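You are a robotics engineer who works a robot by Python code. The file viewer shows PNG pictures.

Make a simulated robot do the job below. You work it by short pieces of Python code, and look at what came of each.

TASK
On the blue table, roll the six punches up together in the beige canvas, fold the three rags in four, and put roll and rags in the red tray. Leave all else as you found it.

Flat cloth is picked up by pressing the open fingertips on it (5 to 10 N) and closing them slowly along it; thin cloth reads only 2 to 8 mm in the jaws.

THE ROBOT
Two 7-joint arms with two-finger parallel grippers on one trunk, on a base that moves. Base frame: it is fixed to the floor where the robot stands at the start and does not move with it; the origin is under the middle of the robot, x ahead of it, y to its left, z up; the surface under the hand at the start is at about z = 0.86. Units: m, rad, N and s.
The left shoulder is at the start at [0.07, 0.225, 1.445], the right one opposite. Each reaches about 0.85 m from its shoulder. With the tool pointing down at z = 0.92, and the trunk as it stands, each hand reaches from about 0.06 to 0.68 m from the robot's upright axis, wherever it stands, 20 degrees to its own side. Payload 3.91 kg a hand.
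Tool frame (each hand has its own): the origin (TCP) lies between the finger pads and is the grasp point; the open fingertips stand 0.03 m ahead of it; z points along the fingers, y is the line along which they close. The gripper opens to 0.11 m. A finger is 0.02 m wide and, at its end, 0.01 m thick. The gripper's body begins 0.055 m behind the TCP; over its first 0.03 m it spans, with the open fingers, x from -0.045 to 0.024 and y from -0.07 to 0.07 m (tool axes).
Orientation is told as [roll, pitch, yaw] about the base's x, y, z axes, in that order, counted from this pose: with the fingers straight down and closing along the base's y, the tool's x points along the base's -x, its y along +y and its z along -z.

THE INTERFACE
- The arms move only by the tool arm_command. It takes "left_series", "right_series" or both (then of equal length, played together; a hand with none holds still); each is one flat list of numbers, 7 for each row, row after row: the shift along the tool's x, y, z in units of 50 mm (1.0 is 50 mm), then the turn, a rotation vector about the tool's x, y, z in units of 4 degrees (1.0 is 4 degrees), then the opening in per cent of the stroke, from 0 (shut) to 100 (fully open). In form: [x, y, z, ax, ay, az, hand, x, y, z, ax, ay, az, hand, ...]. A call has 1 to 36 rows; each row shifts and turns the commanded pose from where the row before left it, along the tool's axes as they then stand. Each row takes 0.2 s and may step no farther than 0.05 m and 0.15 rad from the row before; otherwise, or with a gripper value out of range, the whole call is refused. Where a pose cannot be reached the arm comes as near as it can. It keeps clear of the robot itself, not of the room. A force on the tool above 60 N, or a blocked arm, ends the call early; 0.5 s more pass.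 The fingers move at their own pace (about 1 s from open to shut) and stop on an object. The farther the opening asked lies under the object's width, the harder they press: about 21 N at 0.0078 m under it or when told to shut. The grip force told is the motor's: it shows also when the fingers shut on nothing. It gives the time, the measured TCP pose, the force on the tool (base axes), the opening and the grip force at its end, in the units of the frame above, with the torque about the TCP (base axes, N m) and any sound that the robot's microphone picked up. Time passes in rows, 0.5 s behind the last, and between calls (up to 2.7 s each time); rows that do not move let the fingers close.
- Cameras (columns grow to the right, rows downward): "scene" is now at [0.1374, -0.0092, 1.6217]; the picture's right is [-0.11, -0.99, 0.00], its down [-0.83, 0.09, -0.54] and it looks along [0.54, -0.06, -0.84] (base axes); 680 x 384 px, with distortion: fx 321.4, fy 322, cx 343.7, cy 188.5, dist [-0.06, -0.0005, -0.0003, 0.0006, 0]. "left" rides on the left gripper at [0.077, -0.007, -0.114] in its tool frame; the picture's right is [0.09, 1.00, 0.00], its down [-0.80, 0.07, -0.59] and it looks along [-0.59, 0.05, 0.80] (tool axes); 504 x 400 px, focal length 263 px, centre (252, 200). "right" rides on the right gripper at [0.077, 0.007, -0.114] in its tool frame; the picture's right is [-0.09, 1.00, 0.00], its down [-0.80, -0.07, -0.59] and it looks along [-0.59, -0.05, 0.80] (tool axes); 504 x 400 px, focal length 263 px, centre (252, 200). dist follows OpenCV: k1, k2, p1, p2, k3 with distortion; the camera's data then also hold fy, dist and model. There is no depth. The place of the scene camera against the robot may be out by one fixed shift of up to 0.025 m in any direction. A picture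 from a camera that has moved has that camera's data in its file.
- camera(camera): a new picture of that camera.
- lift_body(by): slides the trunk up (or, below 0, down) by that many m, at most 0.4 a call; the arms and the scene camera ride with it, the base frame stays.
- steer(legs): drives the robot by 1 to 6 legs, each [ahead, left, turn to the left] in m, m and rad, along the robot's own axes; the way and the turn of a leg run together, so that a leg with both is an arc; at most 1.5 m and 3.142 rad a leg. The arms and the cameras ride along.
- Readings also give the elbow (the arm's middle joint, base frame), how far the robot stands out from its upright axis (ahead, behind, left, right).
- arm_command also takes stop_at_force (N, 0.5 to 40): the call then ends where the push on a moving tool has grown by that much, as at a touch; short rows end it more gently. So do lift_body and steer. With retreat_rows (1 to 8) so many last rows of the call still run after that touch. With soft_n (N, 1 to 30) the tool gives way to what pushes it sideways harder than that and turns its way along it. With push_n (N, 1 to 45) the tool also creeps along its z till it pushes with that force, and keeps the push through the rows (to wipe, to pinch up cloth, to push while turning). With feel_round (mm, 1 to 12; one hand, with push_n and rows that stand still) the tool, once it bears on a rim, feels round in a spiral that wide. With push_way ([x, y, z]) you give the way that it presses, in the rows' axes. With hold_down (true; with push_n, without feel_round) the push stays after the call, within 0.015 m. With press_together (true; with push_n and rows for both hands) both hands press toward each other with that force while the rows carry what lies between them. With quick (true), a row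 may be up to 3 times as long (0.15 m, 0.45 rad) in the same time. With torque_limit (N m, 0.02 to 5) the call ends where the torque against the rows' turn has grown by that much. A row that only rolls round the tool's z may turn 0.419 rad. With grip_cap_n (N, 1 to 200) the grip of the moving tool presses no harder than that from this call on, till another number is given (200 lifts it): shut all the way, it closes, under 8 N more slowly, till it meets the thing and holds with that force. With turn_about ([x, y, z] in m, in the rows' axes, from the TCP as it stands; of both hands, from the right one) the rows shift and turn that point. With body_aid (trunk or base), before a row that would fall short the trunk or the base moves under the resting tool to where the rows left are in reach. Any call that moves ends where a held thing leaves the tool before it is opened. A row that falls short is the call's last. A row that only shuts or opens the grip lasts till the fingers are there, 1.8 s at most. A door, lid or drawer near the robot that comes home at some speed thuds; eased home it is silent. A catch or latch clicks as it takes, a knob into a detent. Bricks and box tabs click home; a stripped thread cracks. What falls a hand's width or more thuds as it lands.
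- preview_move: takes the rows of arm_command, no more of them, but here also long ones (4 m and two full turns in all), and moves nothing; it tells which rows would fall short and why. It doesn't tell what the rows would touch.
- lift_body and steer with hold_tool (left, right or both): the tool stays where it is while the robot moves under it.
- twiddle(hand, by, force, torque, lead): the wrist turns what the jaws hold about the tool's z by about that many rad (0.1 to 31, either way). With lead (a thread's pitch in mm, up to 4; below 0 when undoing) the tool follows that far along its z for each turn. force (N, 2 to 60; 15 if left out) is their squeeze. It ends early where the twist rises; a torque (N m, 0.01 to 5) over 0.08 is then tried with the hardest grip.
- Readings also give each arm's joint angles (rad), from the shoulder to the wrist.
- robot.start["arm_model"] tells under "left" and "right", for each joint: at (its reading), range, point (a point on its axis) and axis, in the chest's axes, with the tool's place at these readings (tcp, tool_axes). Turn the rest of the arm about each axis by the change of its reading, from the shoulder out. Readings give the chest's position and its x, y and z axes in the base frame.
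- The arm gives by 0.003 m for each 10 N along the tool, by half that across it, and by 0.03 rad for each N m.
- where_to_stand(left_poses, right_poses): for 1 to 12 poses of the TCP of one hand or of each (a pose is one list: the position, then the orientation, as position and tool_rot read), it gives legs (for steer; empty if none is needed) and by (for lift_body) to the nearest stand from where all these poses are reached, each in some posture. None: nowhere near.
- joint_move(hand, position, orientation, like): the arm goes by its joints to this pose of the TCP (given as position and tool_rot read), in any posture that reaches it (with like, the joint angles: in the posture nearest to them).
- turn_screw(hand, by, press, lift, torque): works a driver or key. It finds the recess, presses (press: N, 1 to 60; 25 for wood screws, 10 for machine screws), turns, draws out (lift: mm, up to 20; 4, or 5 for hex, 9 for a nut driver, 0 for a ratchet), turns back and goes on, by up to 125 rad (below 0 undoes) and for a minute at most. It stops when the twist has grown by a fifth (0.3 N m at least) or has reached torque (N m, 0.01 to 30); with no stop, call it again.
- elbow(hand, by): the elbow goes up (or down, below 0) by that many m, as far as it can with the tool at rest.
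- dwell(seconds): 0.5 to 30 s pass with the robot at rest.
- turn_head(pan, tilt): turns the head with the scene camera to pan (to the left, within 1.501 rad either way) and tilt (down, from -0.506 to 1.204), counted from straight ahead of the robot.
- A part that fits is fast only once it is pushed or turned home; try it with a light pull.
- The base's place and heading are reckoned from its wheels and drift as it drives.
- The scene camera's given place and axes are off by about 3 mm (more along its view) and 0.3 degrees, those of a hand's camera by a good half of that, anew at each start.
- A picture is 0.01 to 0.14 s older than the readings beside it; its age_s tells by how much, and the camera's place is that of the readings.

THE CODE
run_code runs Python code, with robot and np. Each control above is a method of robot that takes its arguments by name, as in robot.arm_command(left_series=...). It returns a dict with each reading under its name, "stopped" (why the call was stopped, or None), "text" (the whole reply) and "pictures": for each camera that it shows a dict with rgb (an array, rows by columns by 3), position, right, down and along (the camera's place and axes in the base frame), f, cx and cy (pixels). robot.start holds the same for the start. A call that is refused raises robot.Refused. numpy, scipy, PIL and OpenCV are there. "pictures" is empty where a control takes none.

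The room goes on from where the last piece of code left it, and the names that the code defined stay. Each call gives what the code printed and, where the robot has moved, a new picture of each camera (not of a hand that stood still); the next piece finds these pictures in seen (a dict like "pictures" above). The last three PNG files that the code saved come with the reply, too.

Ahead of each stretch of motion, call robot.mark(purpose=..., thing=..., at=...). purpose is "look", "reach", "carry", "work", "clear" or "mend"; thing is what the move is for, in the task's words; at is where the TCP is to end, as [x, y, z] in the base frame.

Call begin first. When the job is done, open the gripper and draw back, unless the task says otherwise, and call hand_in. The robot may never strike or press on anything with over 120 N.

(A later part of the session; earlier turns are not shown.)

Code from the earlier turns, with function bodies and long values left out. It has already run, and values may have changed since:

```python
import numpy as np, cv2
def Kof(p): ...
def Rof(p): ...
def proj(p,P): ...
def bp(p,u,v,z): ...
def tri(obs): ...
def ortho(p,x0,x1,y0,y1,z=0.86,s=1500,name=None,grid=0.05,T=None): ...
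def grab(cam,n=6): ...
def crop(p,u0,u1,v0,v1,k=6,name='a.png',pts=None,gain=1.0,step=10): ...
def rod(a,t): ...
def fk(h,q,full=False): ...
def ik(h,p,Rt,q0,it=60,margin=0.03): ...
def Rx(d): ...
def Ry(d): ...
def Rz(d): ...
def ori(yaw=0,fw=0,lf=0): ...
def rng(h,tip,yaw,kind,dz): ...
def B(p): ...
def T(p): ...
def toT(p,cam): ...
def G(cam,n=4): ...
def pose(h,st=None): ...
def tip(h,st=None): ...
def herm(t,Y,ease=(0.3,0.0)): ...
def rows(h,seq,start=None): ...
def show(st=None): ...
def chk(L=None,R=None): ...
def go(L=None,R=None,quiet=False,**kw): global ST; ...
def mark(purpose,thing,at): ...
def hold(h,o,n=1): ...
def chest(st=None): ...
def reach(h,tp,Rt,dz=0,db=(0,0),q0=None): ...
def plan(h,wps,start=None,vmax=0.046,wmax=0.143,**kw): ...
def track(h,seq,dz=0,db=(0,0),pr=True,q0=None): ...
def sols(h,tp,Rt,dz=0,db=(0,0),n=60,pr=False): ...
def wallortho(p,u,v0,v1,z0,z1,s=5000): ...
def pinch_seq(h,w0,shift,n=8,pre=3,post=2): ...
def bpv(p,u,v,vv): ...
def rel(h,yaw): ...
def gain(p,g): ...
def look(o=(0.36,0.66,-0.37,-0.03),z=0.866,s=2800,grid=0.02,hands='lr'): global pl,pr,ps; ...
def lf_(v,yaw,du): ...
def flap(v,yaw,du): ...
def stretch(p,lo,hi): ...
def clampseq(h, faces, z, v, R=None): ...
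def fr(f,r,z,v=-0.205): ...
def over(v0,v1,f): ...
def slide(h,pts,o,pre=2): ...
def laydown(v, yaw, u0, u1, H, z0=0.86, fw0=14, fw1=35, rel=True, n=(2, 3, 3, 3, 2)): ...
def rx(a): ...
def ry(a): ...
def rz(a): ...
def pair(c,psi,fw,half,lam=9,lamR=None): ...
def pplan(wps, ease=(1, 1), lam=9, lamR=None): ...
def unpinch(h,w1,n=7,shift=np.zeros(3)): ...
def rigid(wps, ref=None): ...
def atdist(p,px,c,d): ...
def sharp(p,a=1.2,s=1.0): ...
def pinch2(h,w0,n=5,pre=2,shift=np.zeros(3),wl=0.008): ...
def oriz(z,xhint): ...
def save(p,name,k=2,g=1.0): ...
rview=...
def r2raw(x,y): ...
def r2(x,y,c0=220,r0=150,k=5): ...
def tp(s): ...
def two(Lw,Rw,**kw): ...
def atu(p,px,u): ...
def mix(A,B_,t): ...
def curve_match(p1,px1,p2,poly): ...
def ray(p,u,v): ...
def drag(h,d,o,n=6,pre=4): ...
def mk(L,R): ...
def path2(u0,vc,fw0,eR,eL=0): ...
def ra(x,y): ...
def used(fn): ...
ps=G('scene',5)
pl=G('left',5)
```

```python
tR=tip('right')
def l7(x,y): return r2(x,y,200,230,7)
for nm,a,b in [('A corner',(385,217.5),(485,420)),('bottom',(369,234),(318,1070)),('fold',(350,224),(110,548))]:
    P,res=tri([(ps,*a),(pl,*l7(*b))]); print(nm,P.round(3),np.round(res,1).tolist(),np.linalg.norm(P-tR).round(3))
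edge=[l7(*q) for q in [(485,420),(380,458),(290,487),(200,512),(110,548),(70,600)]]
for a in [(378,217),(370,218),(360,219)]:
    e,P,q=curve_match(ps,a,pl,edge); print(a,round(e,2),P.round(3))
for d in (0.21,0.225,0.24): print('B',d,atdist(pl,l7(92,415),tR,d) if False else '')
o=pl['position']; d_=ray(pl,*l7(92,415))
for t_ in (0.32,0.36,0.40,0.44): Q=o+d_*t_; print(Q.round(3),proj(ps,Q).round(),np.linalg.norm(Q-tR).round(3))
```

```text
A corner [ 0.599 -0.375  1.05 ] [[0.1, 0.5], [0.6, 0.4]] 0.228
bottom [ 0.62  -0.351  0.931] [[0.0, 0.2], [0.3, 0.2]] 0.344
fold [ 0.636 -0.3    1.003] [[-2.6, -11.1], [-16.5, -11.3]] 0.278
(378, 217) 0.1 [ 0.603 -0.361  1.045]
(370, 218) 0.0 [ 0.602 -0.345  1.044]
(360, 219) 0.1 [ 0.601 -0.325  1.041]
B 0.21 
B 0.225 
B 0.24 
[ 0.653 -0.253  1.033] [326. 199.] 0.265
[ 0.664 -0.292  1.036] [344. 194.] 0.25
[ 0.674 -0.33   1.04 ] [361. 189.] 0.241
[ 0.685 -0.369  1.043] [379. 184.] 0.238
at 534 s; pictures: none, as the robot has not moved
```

```python
Rr2=rz(-95)@pose('right')[1]; tgR=np.array((0.70,-0.31,1.275))
LB=oriz((0.83,-0.52,-0.2),(0,0,-1)); cn=tgR+np.array((-0.013,0.032,-0.225)); pre=cn+np.array((0,0,0.01))-0.075*LB[:,2]
sL,sR=two([(pre,LB,0.035,18)],[(tgR,Rr2,0.0,18)]); a=track('left',sL); b=track('right',sR); t=chk(sL,sR)['text']; print(pre)
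if 'short' not in t and min(a[:,5].min(),b[:,5].min())>-1.55:
    mark('reach','second corner of the orange rag',pre)
    go(sL,sR); ST=robot.dwell(seconds=3)
    ps=G('scene',5); pl=G('left',5)
    c=proj(ps,cn).astype(int); crop(ps,c[0]-45,c[0]+45,c[1]-50,c[1]+40,k=11,name='s.png',gain=1.5,pts=[cn]); rview(pl,name='l.png',g=1.5,c=(170,340),r=(170,390),k=5)
```

```text
left min J6 -0.19 max err 0.0 last [ 0.35  0.9  -1.43  1.96  0.66 -0.19  0.66  0.  ]
right min J6 -1.09 max err 0.2 last [ 2.25 -0.22 -2.15  1.78 -1.44 -0.23  0.74  0.  ]
left 18 rows; max step 0.011 m 0.056 rad
right 18 rows; max step 0.007 m 0.102 rad
every row is in reach
[ 0.6247282  -0.23898634  1.07500525]
left tip [ 0.6241 -0.2393  1.0744] z [ 0.828 -0.522 -0.204] x [-0.174  0.106 -0.979] open 0.0367 gf 0.0 F [-3.3 -3.  -2.3] q [ 0.33  0.9  -1.42  1.97  0.66 -0.2   0.65]
right tip [ 0.7004 -0.3098  1.2752] z [ 0.786 -0.322 -0.527] x [ 0.487 -0.201  0.85 ] open 0.002 gf 13.2 F [ 2.5 -1.8  1. ] q [ 2.24 -0.2  -2.12  1.79 -1.47 -0.25  0.74]
t 538.9 stopped None chest [ 0.157 -0.286  1.443] {"left joints allow a turn about the tool's z of": [3.84, -3.142], "right joints allow a turn about the tool's z of": [2.269, -0.873], 'stops so far': 2}
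at 543 s; pictures: scene, right, left, s.png, l.png
```

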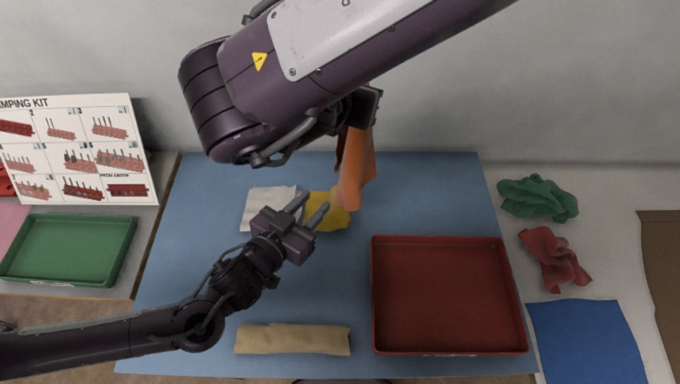

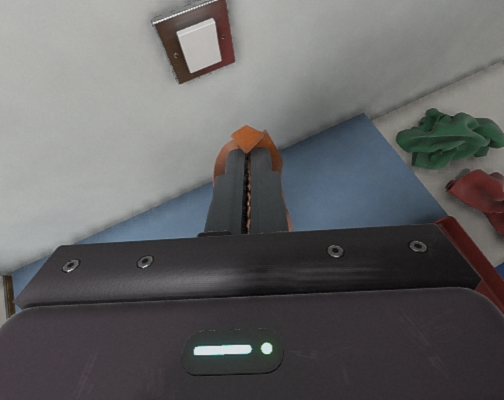

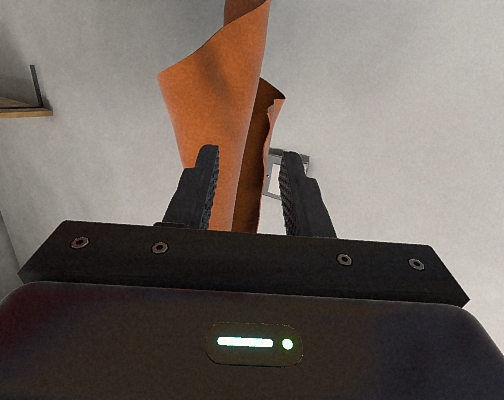

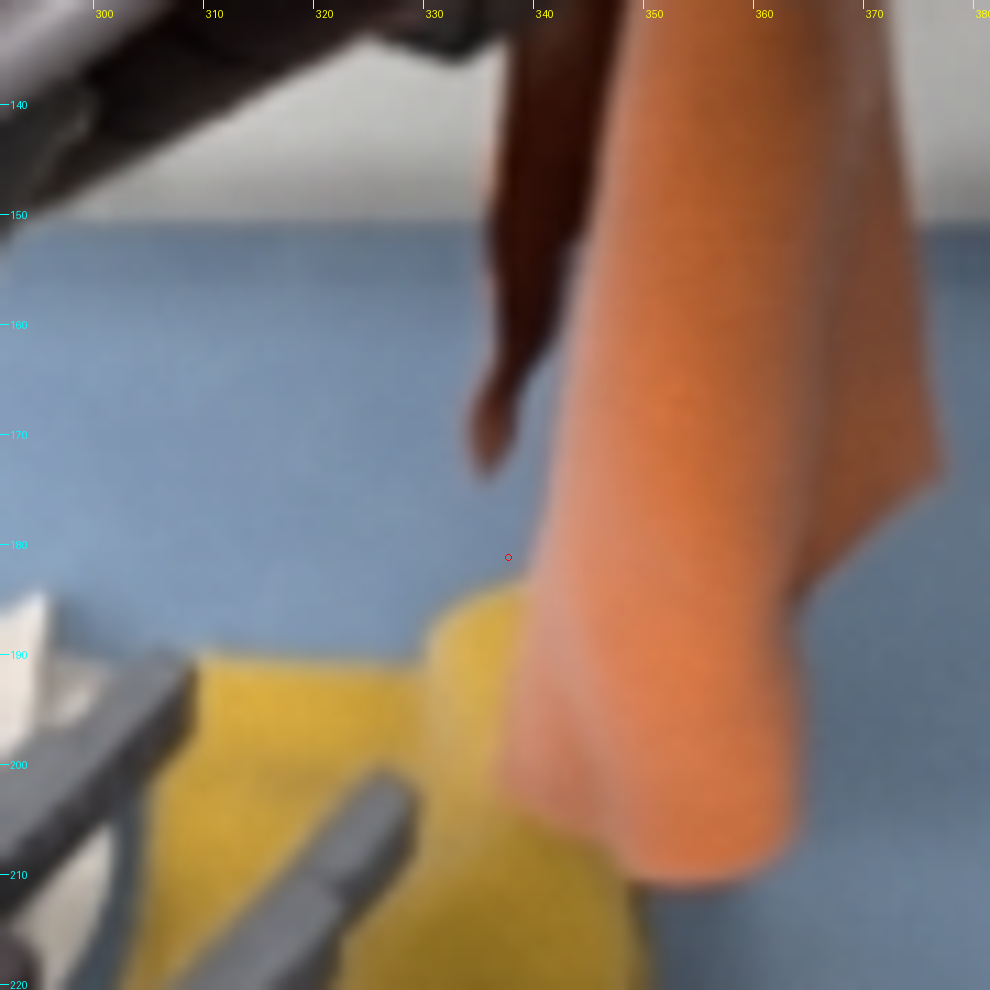

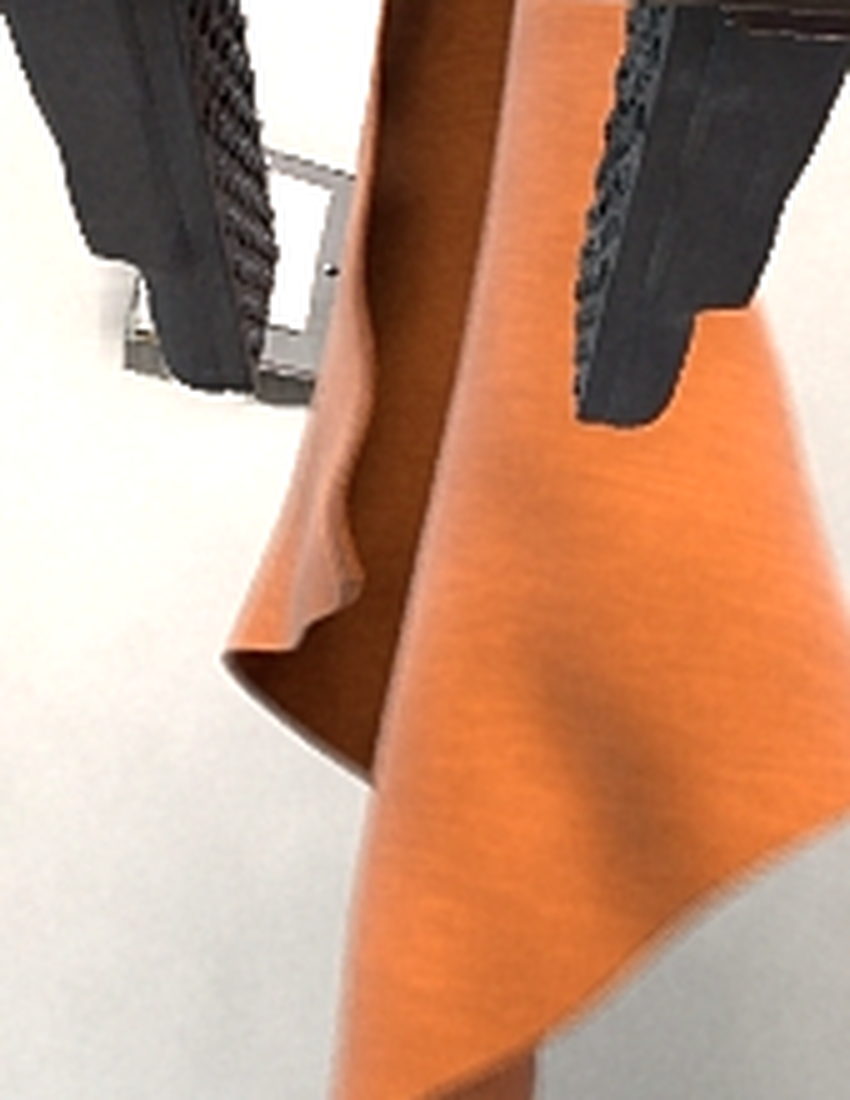

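```python
ps=G('scene',4); pl=G('left',4)
def l5(x,y): return r2(x,y,170,170,5)
tL=tip('left'); RLc=pose('left')[1]
P,res=tri([(ps,336,174.3),(pl,*l5(360,590))]); print(P.round(3),np.round(res,1).tolist(),np.linalg.norm(P-tip('right')).round(3),((P-tL)@RLc*1000).round())
edge=[l5(*q) for q in [(360,590),(330,615),(300,635),(297,650),(225,655)]]
for a in [(338,168),(339,165),(342,162)]:
    e,Q,q=curve_match(ps,a,pl,edge); print(a,round(e,2),Q.round(3),((Q-tL)@RLc*1000).round())
side=[l5(*q) for q in [(362,580),(348,510),(375,400),(372,340),(365,270),(380,150)]]
for a in [(334,168),(337,162),(336,152)]:
    e,Q,q=curve_match(ps,a,pl,side); print(a,round(e,2),Q.round(3),((Q-tL)@RLc*1000).round())
for a,b in [((337,202),(400,700)),((340,180),(440,480))]:
    Q,res=tri([(ps,*a),(pl,*l5(*b))]); print('body',Q.round(3),np.round(res,1).tolist())
crop(ps,325,355,140,185,k=20,name='s.png',gain=1.7); rview(pl,name='l.png',g=1.5,c=(170,340),r=(170,390),k=5)
```

```text
[ 0.701 -0.276  1.054] [[0.7, 0.5], [2.0, 1.0]] 0.223 [ 2. 10. 87.]
(338, 168) 0.24 [ 0.727 -0.278  1.044] [  8.  22. 112.]
(339, 165) 0.0 [ 0.735 -0.28   1.044] [  6.  24. 120.]
(342, 162) 0.1 [ 0.741 -0.287  1.048] [  0.  21. 127.]
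(334, 168) 0.0 [ 0.691 -0.271  1.091] [-31.   9.  69.]
(337, 162) 0.0 [ 0.703 -0.277  1.096] [-39.  10.  81.]
(336, 152) 0.0 [ 0.707 -0.275  1.123] [-66.  13.  77.]
body [ 0.652 -0.269  1.032] [[-3.6, -2.5], [-12.4, -5.8]]
body [ 0.678 -0.281  1.07 ] [[-1.0, -0.7], [-2.6, -1.2]]
at 544 s; pictures: s.png, l.png
```

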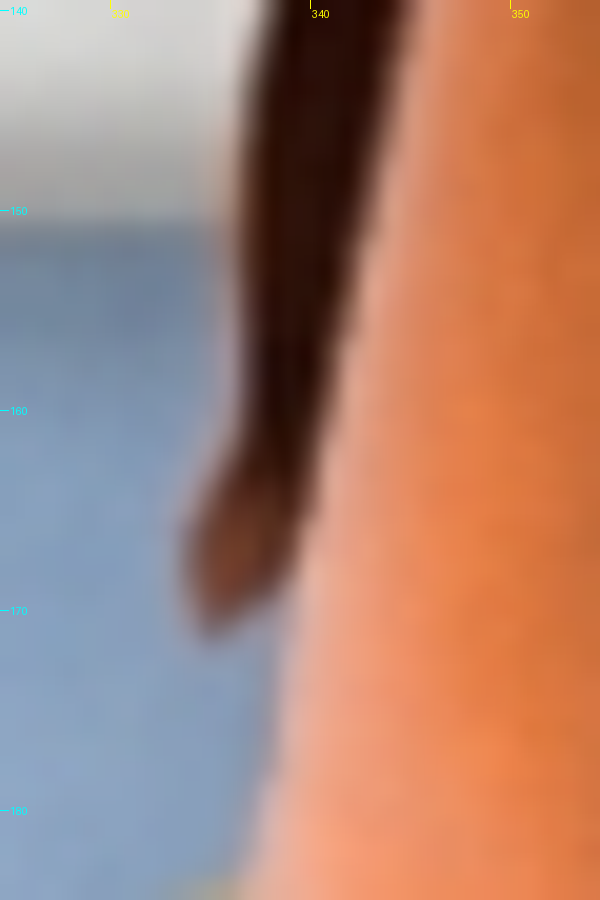

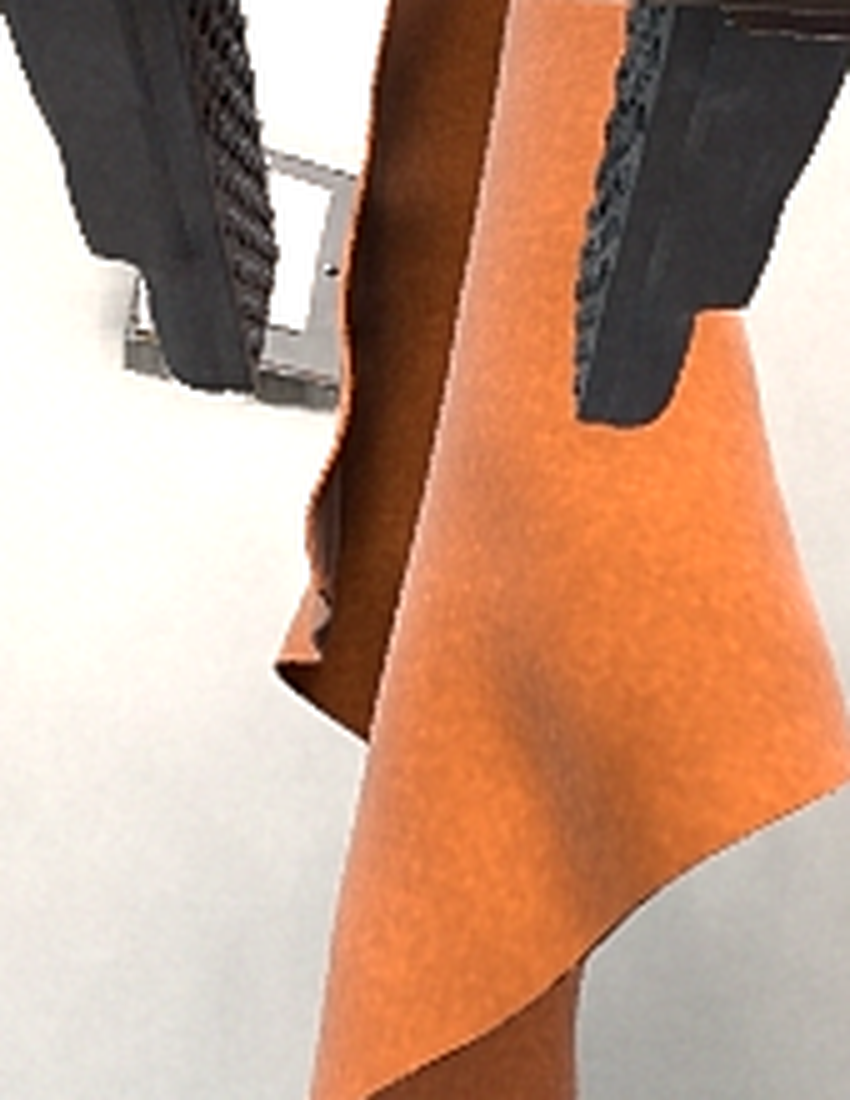

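```python
P,res=tri([(ps,335,171.5),(pl,*l5(320,590))]); off=(P-tL)@RLc; print(P.round(3),np.round(res,1).tolist(),(off*1000).round())
t1=tL+RLc@np.array((-0.004,0.018,0.055)); t2=tL+RLc@np.array((-0.004,0.018,off[2]+0.026))
sL=plan('left',[(t1,RLc,0.026,4),(t2,RLc,0.026,6)]); a=track('left',sL)
mark('reach','second corner of the orange rag',t2)
go(sL,None)
ps=G('scene',4); pl=G('left',4)
crop(ps,305,375,140,210,k=14,name='s.png',gain=1.6); rview(pl,name='l.png',g=1.6,c=(190,310),r=(170,320),k=7)
```

```text
[ 0.709 -0.273  1.054] [[0.5, 0.3], [1.3, 0.6]] [ 1. 16. 92.]
left min J6 -0.21 max err 0.3 last [ 0.51  0.61 -1.34  1.59  0.45 -0.19  0.78  0.08]
left tip [ 0.7321 -0.2858  1.0531] z [ 0.828 -0.521 -0.206] x [-0.175  0.109 -0.978] open 0.0256 gf 0.1 F [-4.2 -2.7 -5. ] q [ 0.51  0.62 -1.35  1.61  0.46 -0.2   0.78]
right tip [ 0.7003 -0.3094  1.275 ] z [ 0.786 -0.32  -0.528] x [ 0.489 -0.201  0.849] open 0.002 gf 13.3 F [ 2.8 -1.7  0.6] q [ 2.24 -0.2  -2.12  1.79 -1.47 -0.25  0.74]
t 546.9 stopped None chest [ 0.158 -0.287  1.443] {"left joints allow a turn about the tool's z of": [4.363, -3.142], 'stops so far': 2}
at 548 s; pictures: scene, left, s.png, l.png
```

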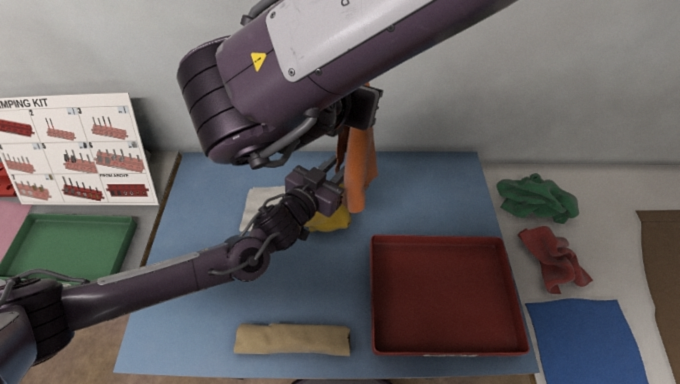

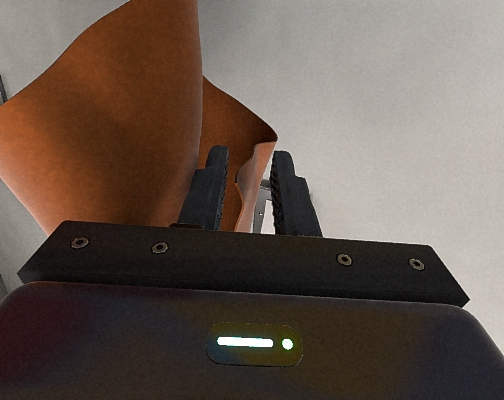

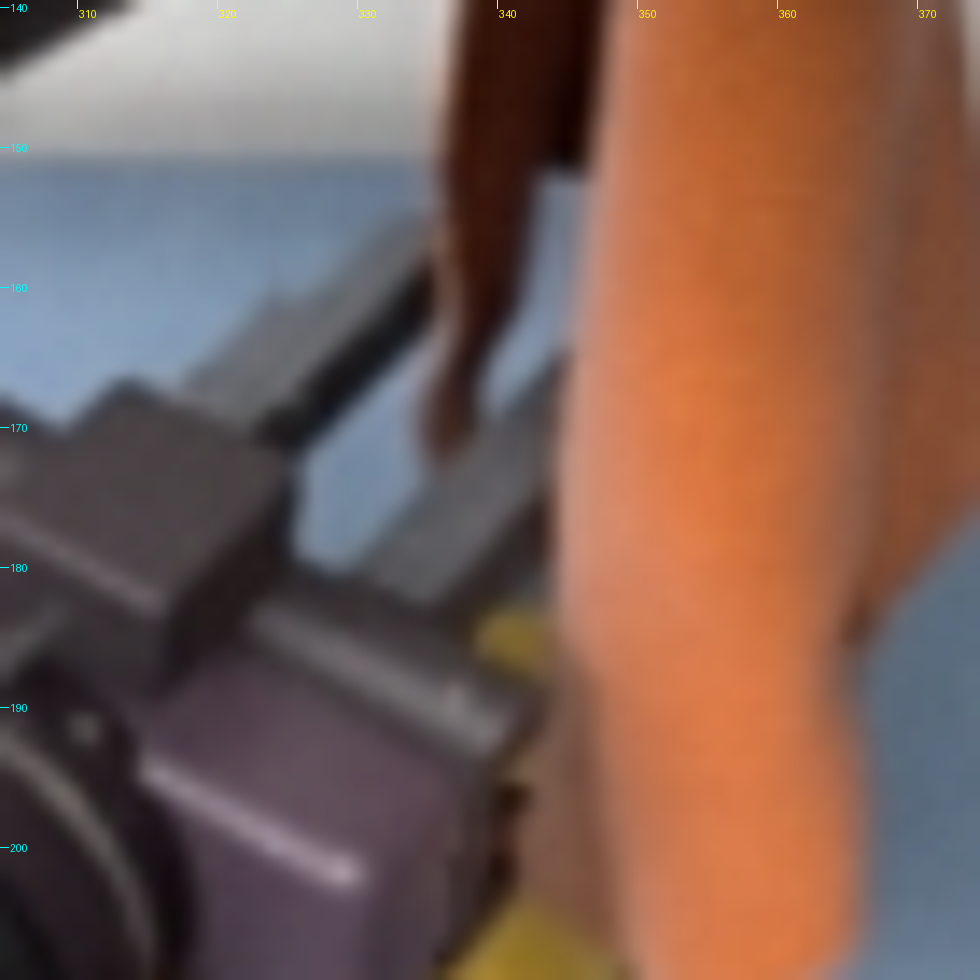

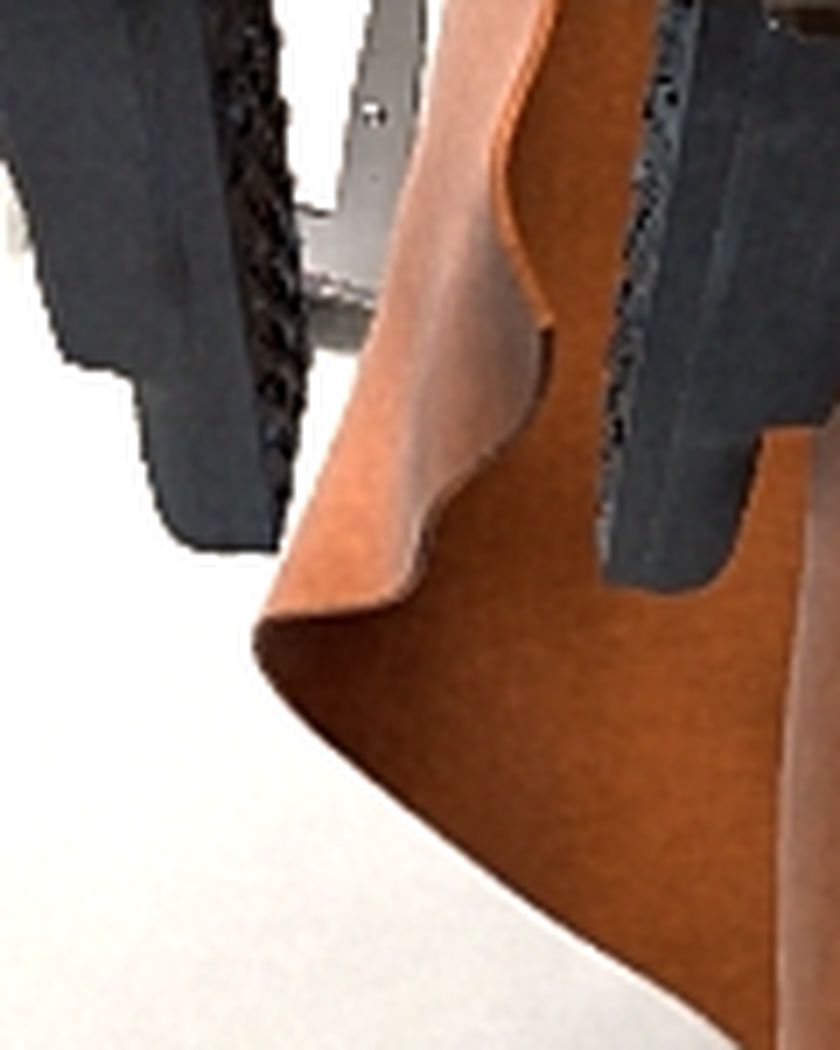

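```python
tL=tip('left'); RLc=pose('left')[1]
P,res=tri([(ps,336,173),(pl,*r2(548,325,190,170,7))]); offA=(P-tL)@RLc; print(P.round(3),np.round(res,1).tolist(),(offA*1000).round())
tg=tL+RLc@np.array((np.clip(offA[0]-0.005,-0.004,0.002),-0.002,0.0))
sL=plan('left',[(tg,RLc,0.016,2),(tg,RLc,0.0,3)]); sL+=[sL[-1]]*2
mark('reach','second corner of the orange rag',tg)
go(sL,None)
pl=G('left',4); rview(pl,name='l.png',g=1.6,c=(190,310),r=(170,320),k=7); print(np.linalg.norm(tip('left')-tip('right')))
```

```text
[ 0.702 -0.276  1.057] [[0.7, 0.4], [3.2, 1.5]] [  2.  -8. -31.]
left tip [ 0.7321 -0.2868  1.0563] z [ 0.83  -0.52  -0.199] x [-0.17   0.105 -0.98 ] open 0.002 gf 21.0 F [-3.8 -2.9 -4.3] q [ 0.51  0.62 -1.34  1.61  0.47 -0.2   0.77]
right tip [ 0.7003 -0.3094  1.2751] z [ 0.787 -0.321 -0.527] x [ 0.487 -0.2    0.85 ] open 0.002 gf 13.1 F [ 2.7 -1.7  0.7] q [ 2.24 -0.2  -2.12  1.79 -1.47 -0.25  0.74]
t 549.7 stopped None chest [ 0.158 -0.287  1.443] {'left_mean force': [-2.47, -4.15, -4.18], 'right_mean force': [3.1, -0.63, 0.64], "left joints allow a turn about the tool's z of": [4.363, -3.142], 'stops so far': 2}
0.22223902822191002
at 550 s; pictures: scene, left, l.png
```

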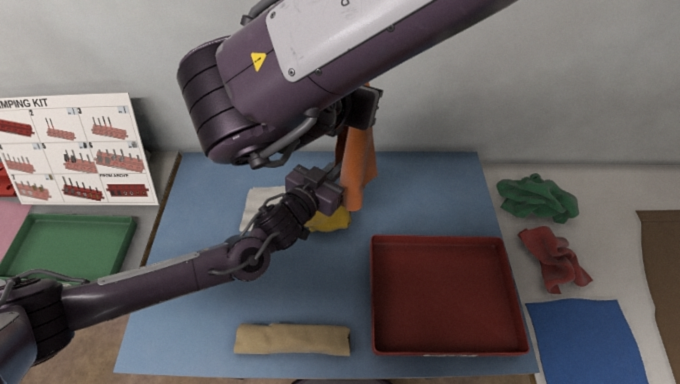

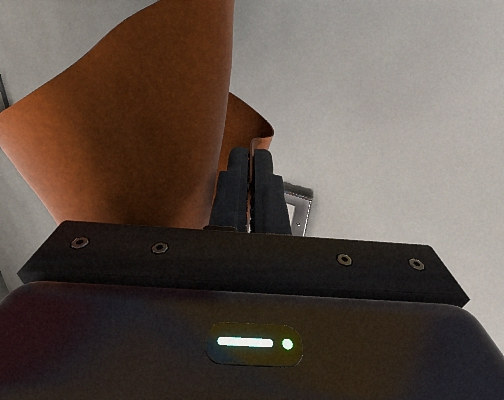

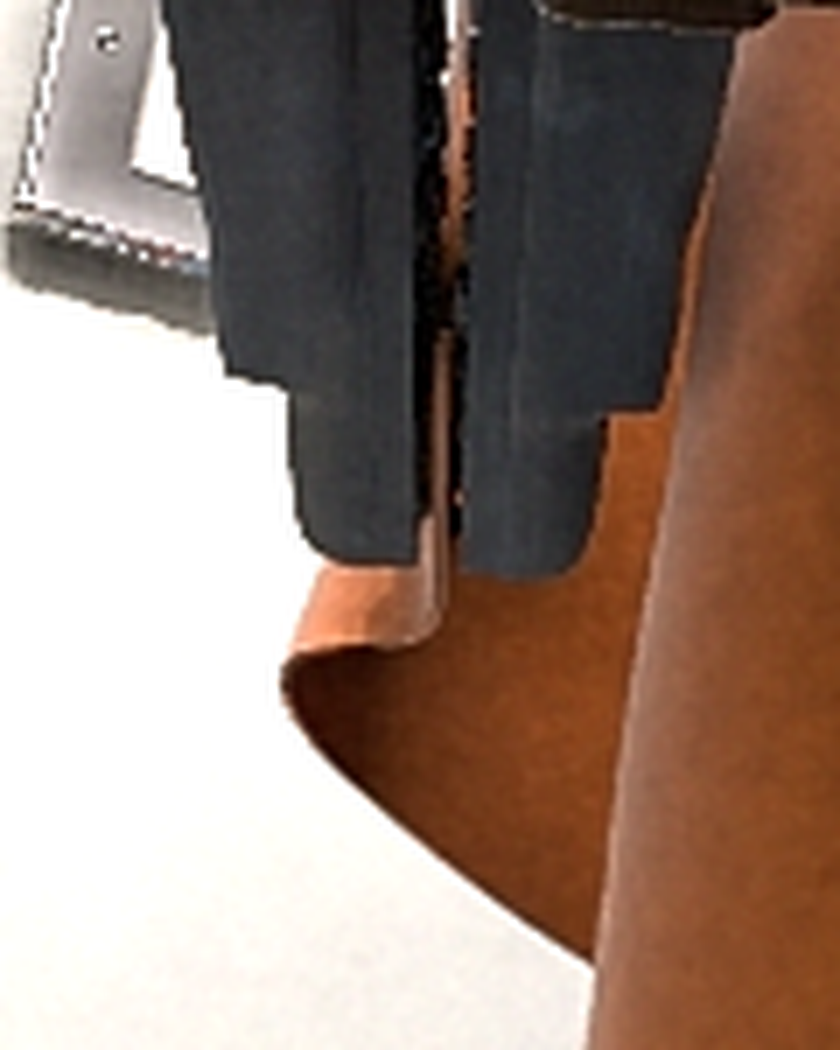

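```python
RLe=ori(-90,18,0); RRe=oriz((0.74,0.12,-0.66),(0.45,-0.71,0.5)); Rs=pose('right')[1]; RLc=pose('left')[1]
Lw=[((0.70,-0.205,1.082),mix(RLc,RLe,0.25),0.0,6),((0.66,-0.125,1.125),mix(RLc,RLe,0.58),0.0,5),((0.635,-0.085,1.145),mix(RLc,RLe,0.87),0.0,5),((0.625,-0.075,1.145),RLe,0.0,5)]
Rw=[((0.68,-0.305,1.262),mix(Rs,RRe,0.25),0.0,6),((0.655,-0.30,1.225),mix(Rs,RRe,0.58),0.0,5),((0.635,-0.295,1.172),mix(Rs,RRe,0.87),0.0,5),((0.625,-0.292,1.14),RRe,0.0,5)]
sL,sR=two(Lw,Rw); a=track('left',sL); b=track('right',sR); print(np.linalg.norm(tp(sL)-tp(sR),axis=1).round(3))
t=chk(sL,sR)['text']
if 'short' not in t and min(a[:,5].min(),b[:,5].min())>-1.55:
    mark('work','spread the orange rag between both hands',(0.625,-0.184,1.14))
    go(sL,sR)
    _=G('scene',10); ps=G('scene',6); pl=G('left',4); pr=G('right',4)
    crop(ps,190,400,120,290,k=5,name='s.png',gain=1.4)
```

```text
left min J6 -0.38 max err 0.0 last [ 1.46  0.99 -1.49  2.07 -1.44 -0.34  1.05  0.02]
right min J6 -0.77 max err 0.3 last [ 1.99  0.03 -2.24  2.12 -1.06 -0.77  1.25  0.11]
[0.219 0.216 0.213 0.21  0.208 0.207 0.204 0.202 0.2   0.2   0.202 0.203 0.205 0.207 0.21  0.212 0.213 0.214 0.215 0.216 0.217]
left 21 rows; max step 0.022 m 0.109 rad
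right 21 rows; max step 0.012 m 0.052 rad
every row is in reach
left tip [ 0.6256 -0.0756  1.1459] z [ 0.307  0.006 -0.952] x [0.002 1.    0.007] open 0.002 gf 21.0 F [-1.2 -0.4 -2.6] q [ 1.4   0.99 -1.42  2.08 -1.48 -0.36  1.05]
right tip [ 0.6254 -0.2918  1.1401] z [ 0.741  0.119 -0.66 ] x [ 0.522 -0.721  0.456] open 0.002 gf 13.3 F [ 2.3 -1.8  1.6] q [ 1.99  0.01 -2.25  2.13 -1.07 -0.77  1.28]
t 554.9 stopped None chest [ 0.158 -0.287  1.445] {"left joints allow a turn about the tool's z of": [4.014, -1.92], "right joints allow a turn about the tool's z of": [2.269, -1.396], 'stops so far': 2}
at 555 s; pictures: scene, right, left, s.png
```

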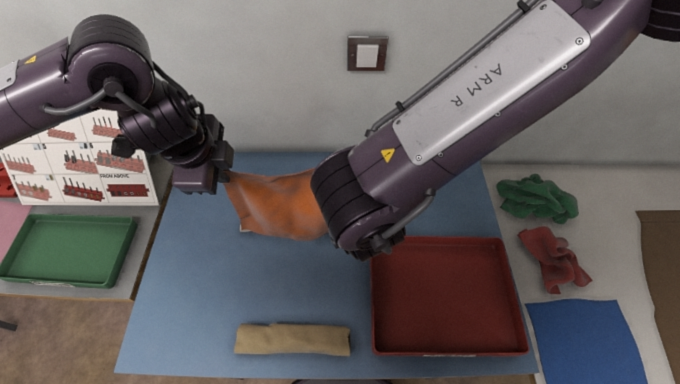

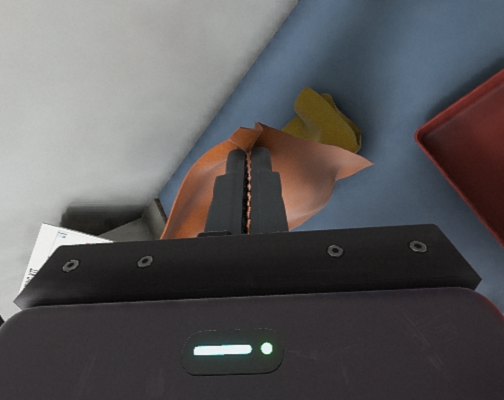

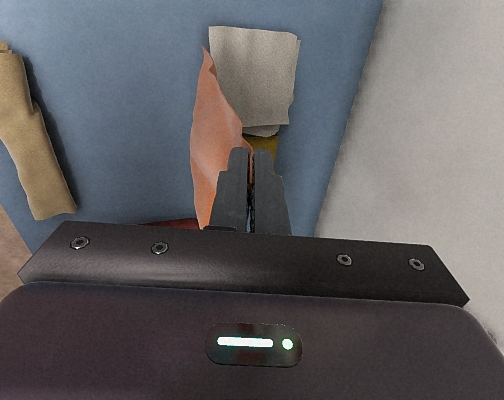

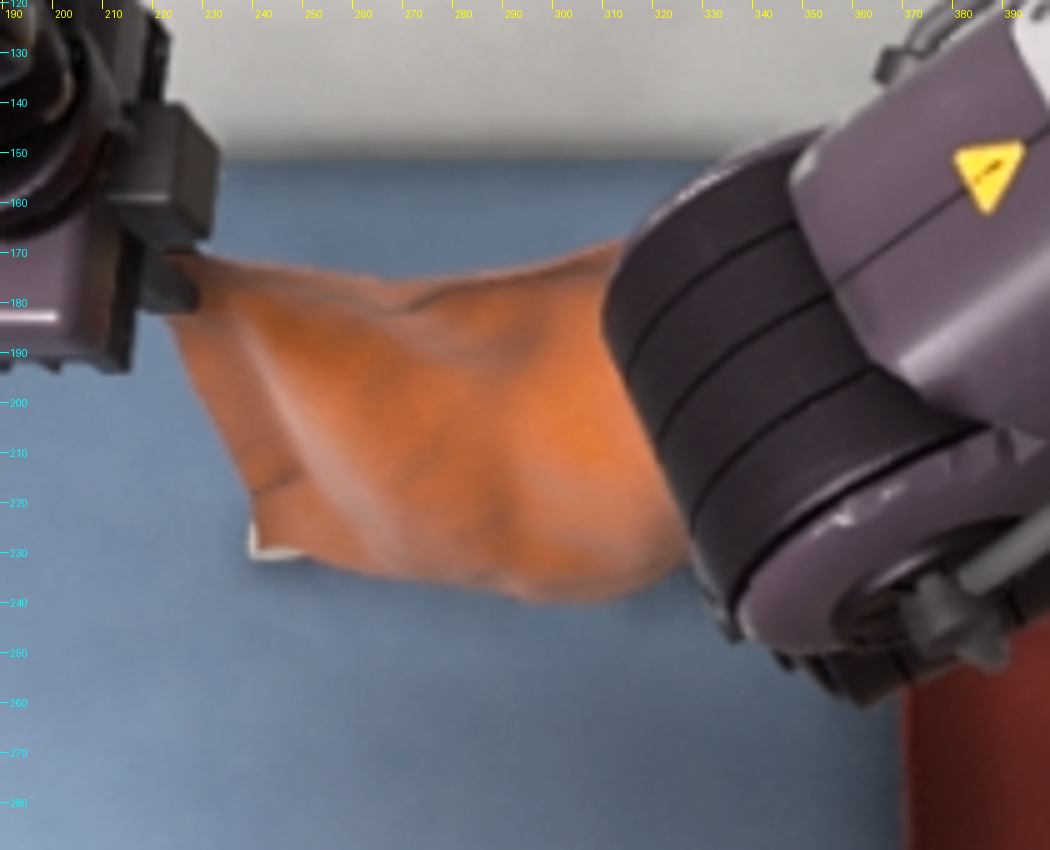

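```python
P,res=tri([(ps,242,228),(pl,204,47)]); print(P.round(3),np.round(res,1).tolist(),np.linalg.norm(P-tip('left')))
for d in (0.21,0.225,0.24): print(d,atdist(pr,(373,164),tip('right'),d))
```

```text
[ 0.638 -0.044  0.92 ] [[-0.8, 1.0], [2.1, 1.8]] 0.2280445517098679
0.21 [ 0.621 -0.306  0.931]
0.225 [ 0.624 -0.303  0.915]
0.24 [ 0.627 -0.3    0.9  ]
at 555 s; pictures: none, as the robot has not moved
```

```python
RRm=ori(135,22,3)
P_=[(0.613,1.095,3),(0.585,1.07,3),(0.545,1.038,3),(0.50,0.998,3),(0.468,0.972,4)]
Lw=[((u,-0.071,z),ori(-90,f,0),0.0,n) for (u,z,n),f in zip(P_,(18,17,15,13,12))]
Rw=[((u,-0.293,z),mix(RRe,RRm,f),0.0,n) for (u,z,n),f in zip(P_,(0.1,0.3,0.55,0.8,1.0))]
sL,sR=two(Lw,Rw); a=track('left',sL); b=track('right',sR)
t=chk(sL,sR)['text']
if 'short' not in t and min(a[:,5].min(),b[:,5].min())>-1.55:
    mark('work','lay the lower half of the orange rag on the table',(0.468,-0.182,0.972))
    go(sL,sR)
    look((0.40,0.72,-0.36,0.02),z=0.862,s=2400)
```

```text
left min J6 -0.76 max err 0.3 last [ 0.98  1.14 -1.71  2.21 -0.96 -0.76  0.84  0.13]
right min J6 -0.81 max err 0.3 last [ 1.59 -0.12 -2.35  2.01 -0.98 -0.65  1.3   0.06]
left 16 rows; max step 0.021 m 0.013 rad
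right 16 rows; max step 0.021 m 0.041 rad
every row is in reach
left tip [ 0.4685 -0.0728  0.9722] z [ 0.209 -0.004 -0.978] x [ 0.     1.    -0.004] open 0.002 gf 21.1 F [-0.1 -0.4 -1.4] q [ 1.12  1.12 -1.87  2.22 -0.92 -0.74  0.89]
right tip [ 0.4672 -0.2916  0.9726] z [ 0.376  0.049 -0.925] x [ 0.655 -0.72   0.228] open 0.002 gf 13.1 F [ 2.1 -0.3  0.2] q [ 1.55 -0.08 -2.31  2.01 -1.04 -0.68  1.29]
t 559.8 stopped None chest [ 0.157 -0.286  1.443] {"left joints allow a turn about the tool's z of": [4.014, -2.094], "right joints allow a turn about the tool's z of": [2.269, -1.222], 'stops so far': 2}
at 560 s; pictures: scene, right, left, o.png, l.png, r.png
```

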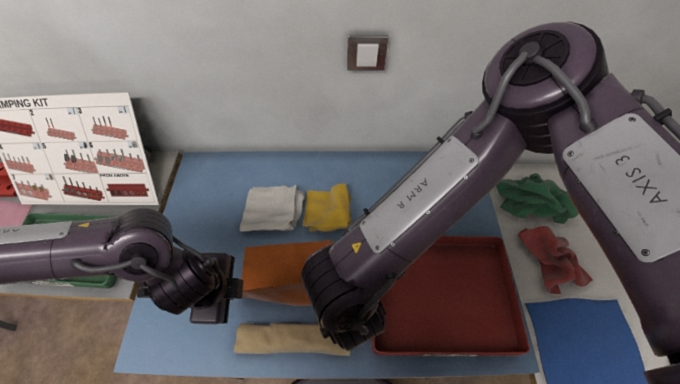

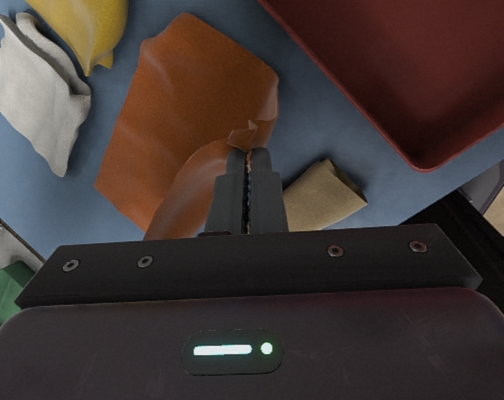

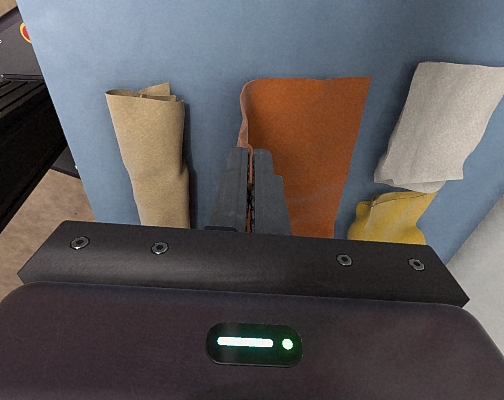

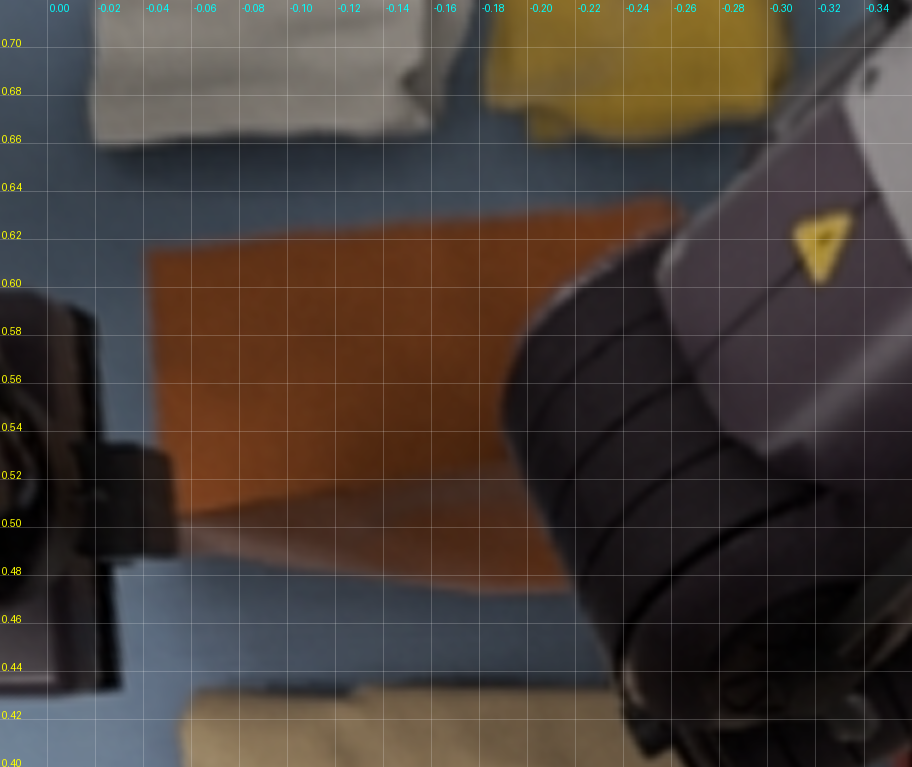

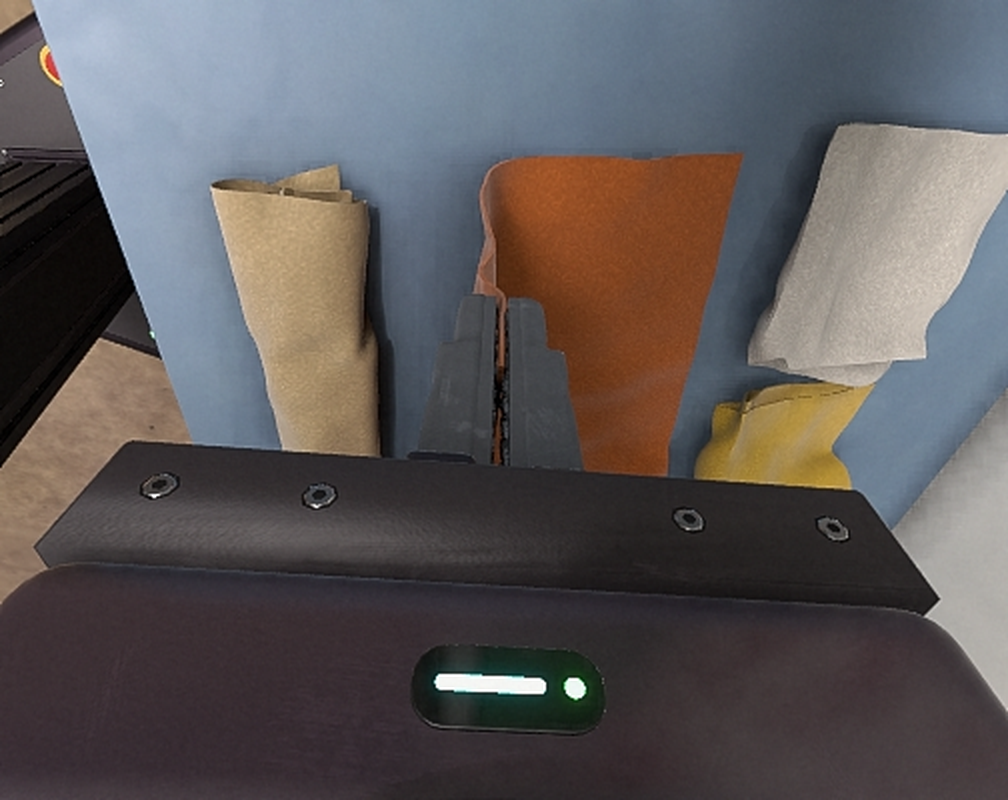

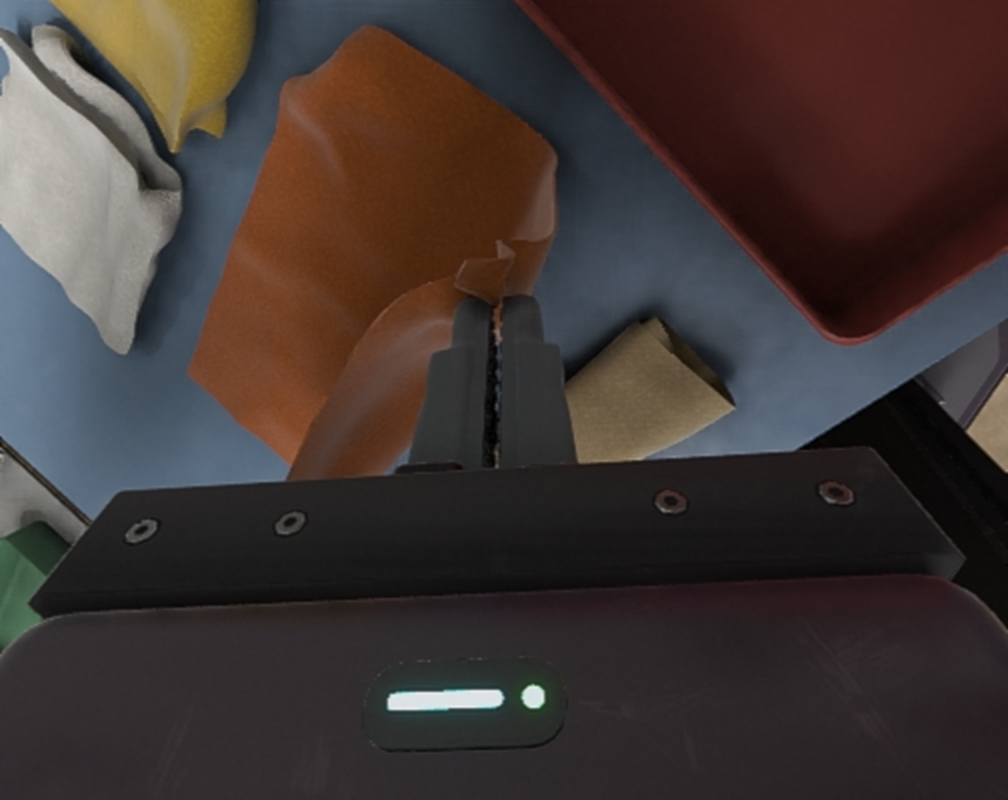

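```python
pr=G('right',8); ortho(pr,0.50,0.68,-0.35,-0.02,z=0.862,s=3000,name='o.png',grid=0.02); crop(pr,120,230,0,90,k=9,name='r.png',gain=2.0)
```

```text
at 560 s; pictures: o.png, r.png
```

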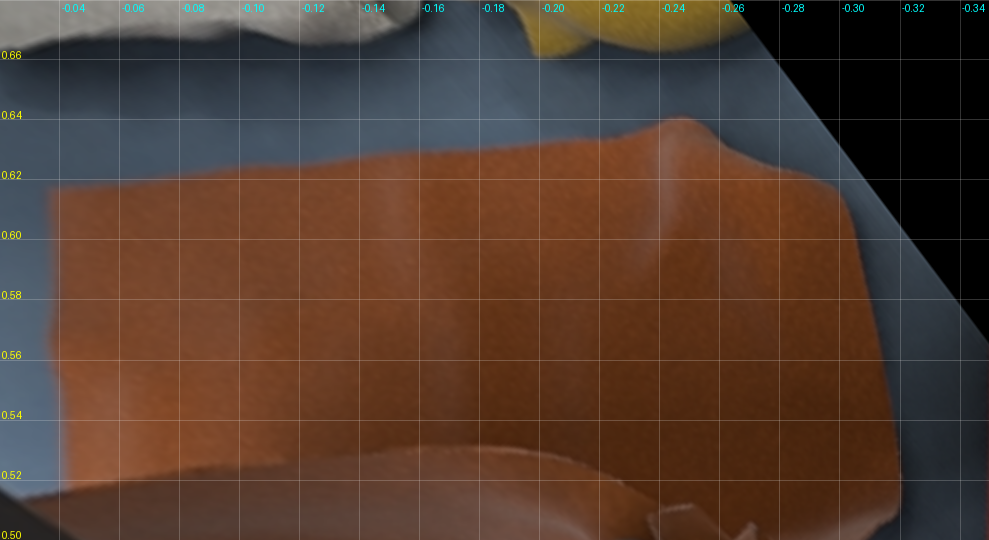

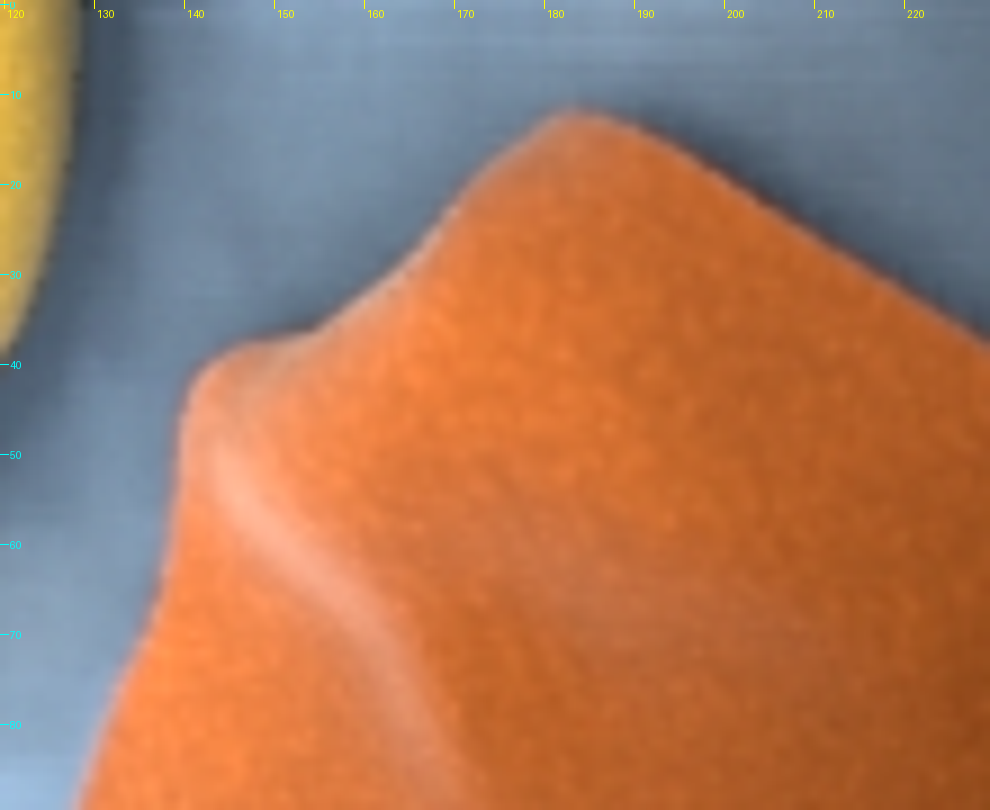

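```python
Lw=[((0.456,-0.071,0.984),ori(-90,12,0),0.0,6)]; Rw=[((0.445,-0.293,0.996),RRm,0.0,6)]
sL,sR=two(Lw,Rw); t=chk(sL,sR)['text']
if 'short' not in t:
    mark('mend','tucked corner of the orange rag',(0.45,-0.182,0.99))
    go(sL,sR)
    pl=G('left',4); pr=G('right',8); ortho(pr,0.48,0.66,-0.35,-0.02,z=0.862,s=3000,name='o.png',grid=0.02)
```

```text
left 6 rows; max step 0.004 m 0.001 rad
right 6 rows; max step 0.007 m 0.000 rad
every row is in reach
left tip [ 0.4559 -0.0704  0.984 ] z [ 0.209 -0.004 -0.978] x [ 0.     1.    -0.004] open 0.002 gf 21.4 F [ 0.1 -1.3 -2. ] q [ 1.12  1.16 -1.86  2.28 -0.95 -0.76  0.91]
right tip [ 0.445  -0.2936  0.9952] z [ 0.376  0.049 -0.925] x [ 0.655 -0.72   0.228] open 0.002 gf 13.2 F [ 2.  -0.8  0. ] q [ 1.57 -0.1  -2.25  2.1  -1.16 -0.68  1.43]
t 561.6 stopped None chest [ 0.157 -0.286  1.443] {"left joints allow a turn about the tool's z of": [4.014, -2.094], "right joints allow a turn about the tool's z of": [1.745, -1.396], 'stops so far': 2}
at 562 s; pictures: scene, right, left, o.png
```

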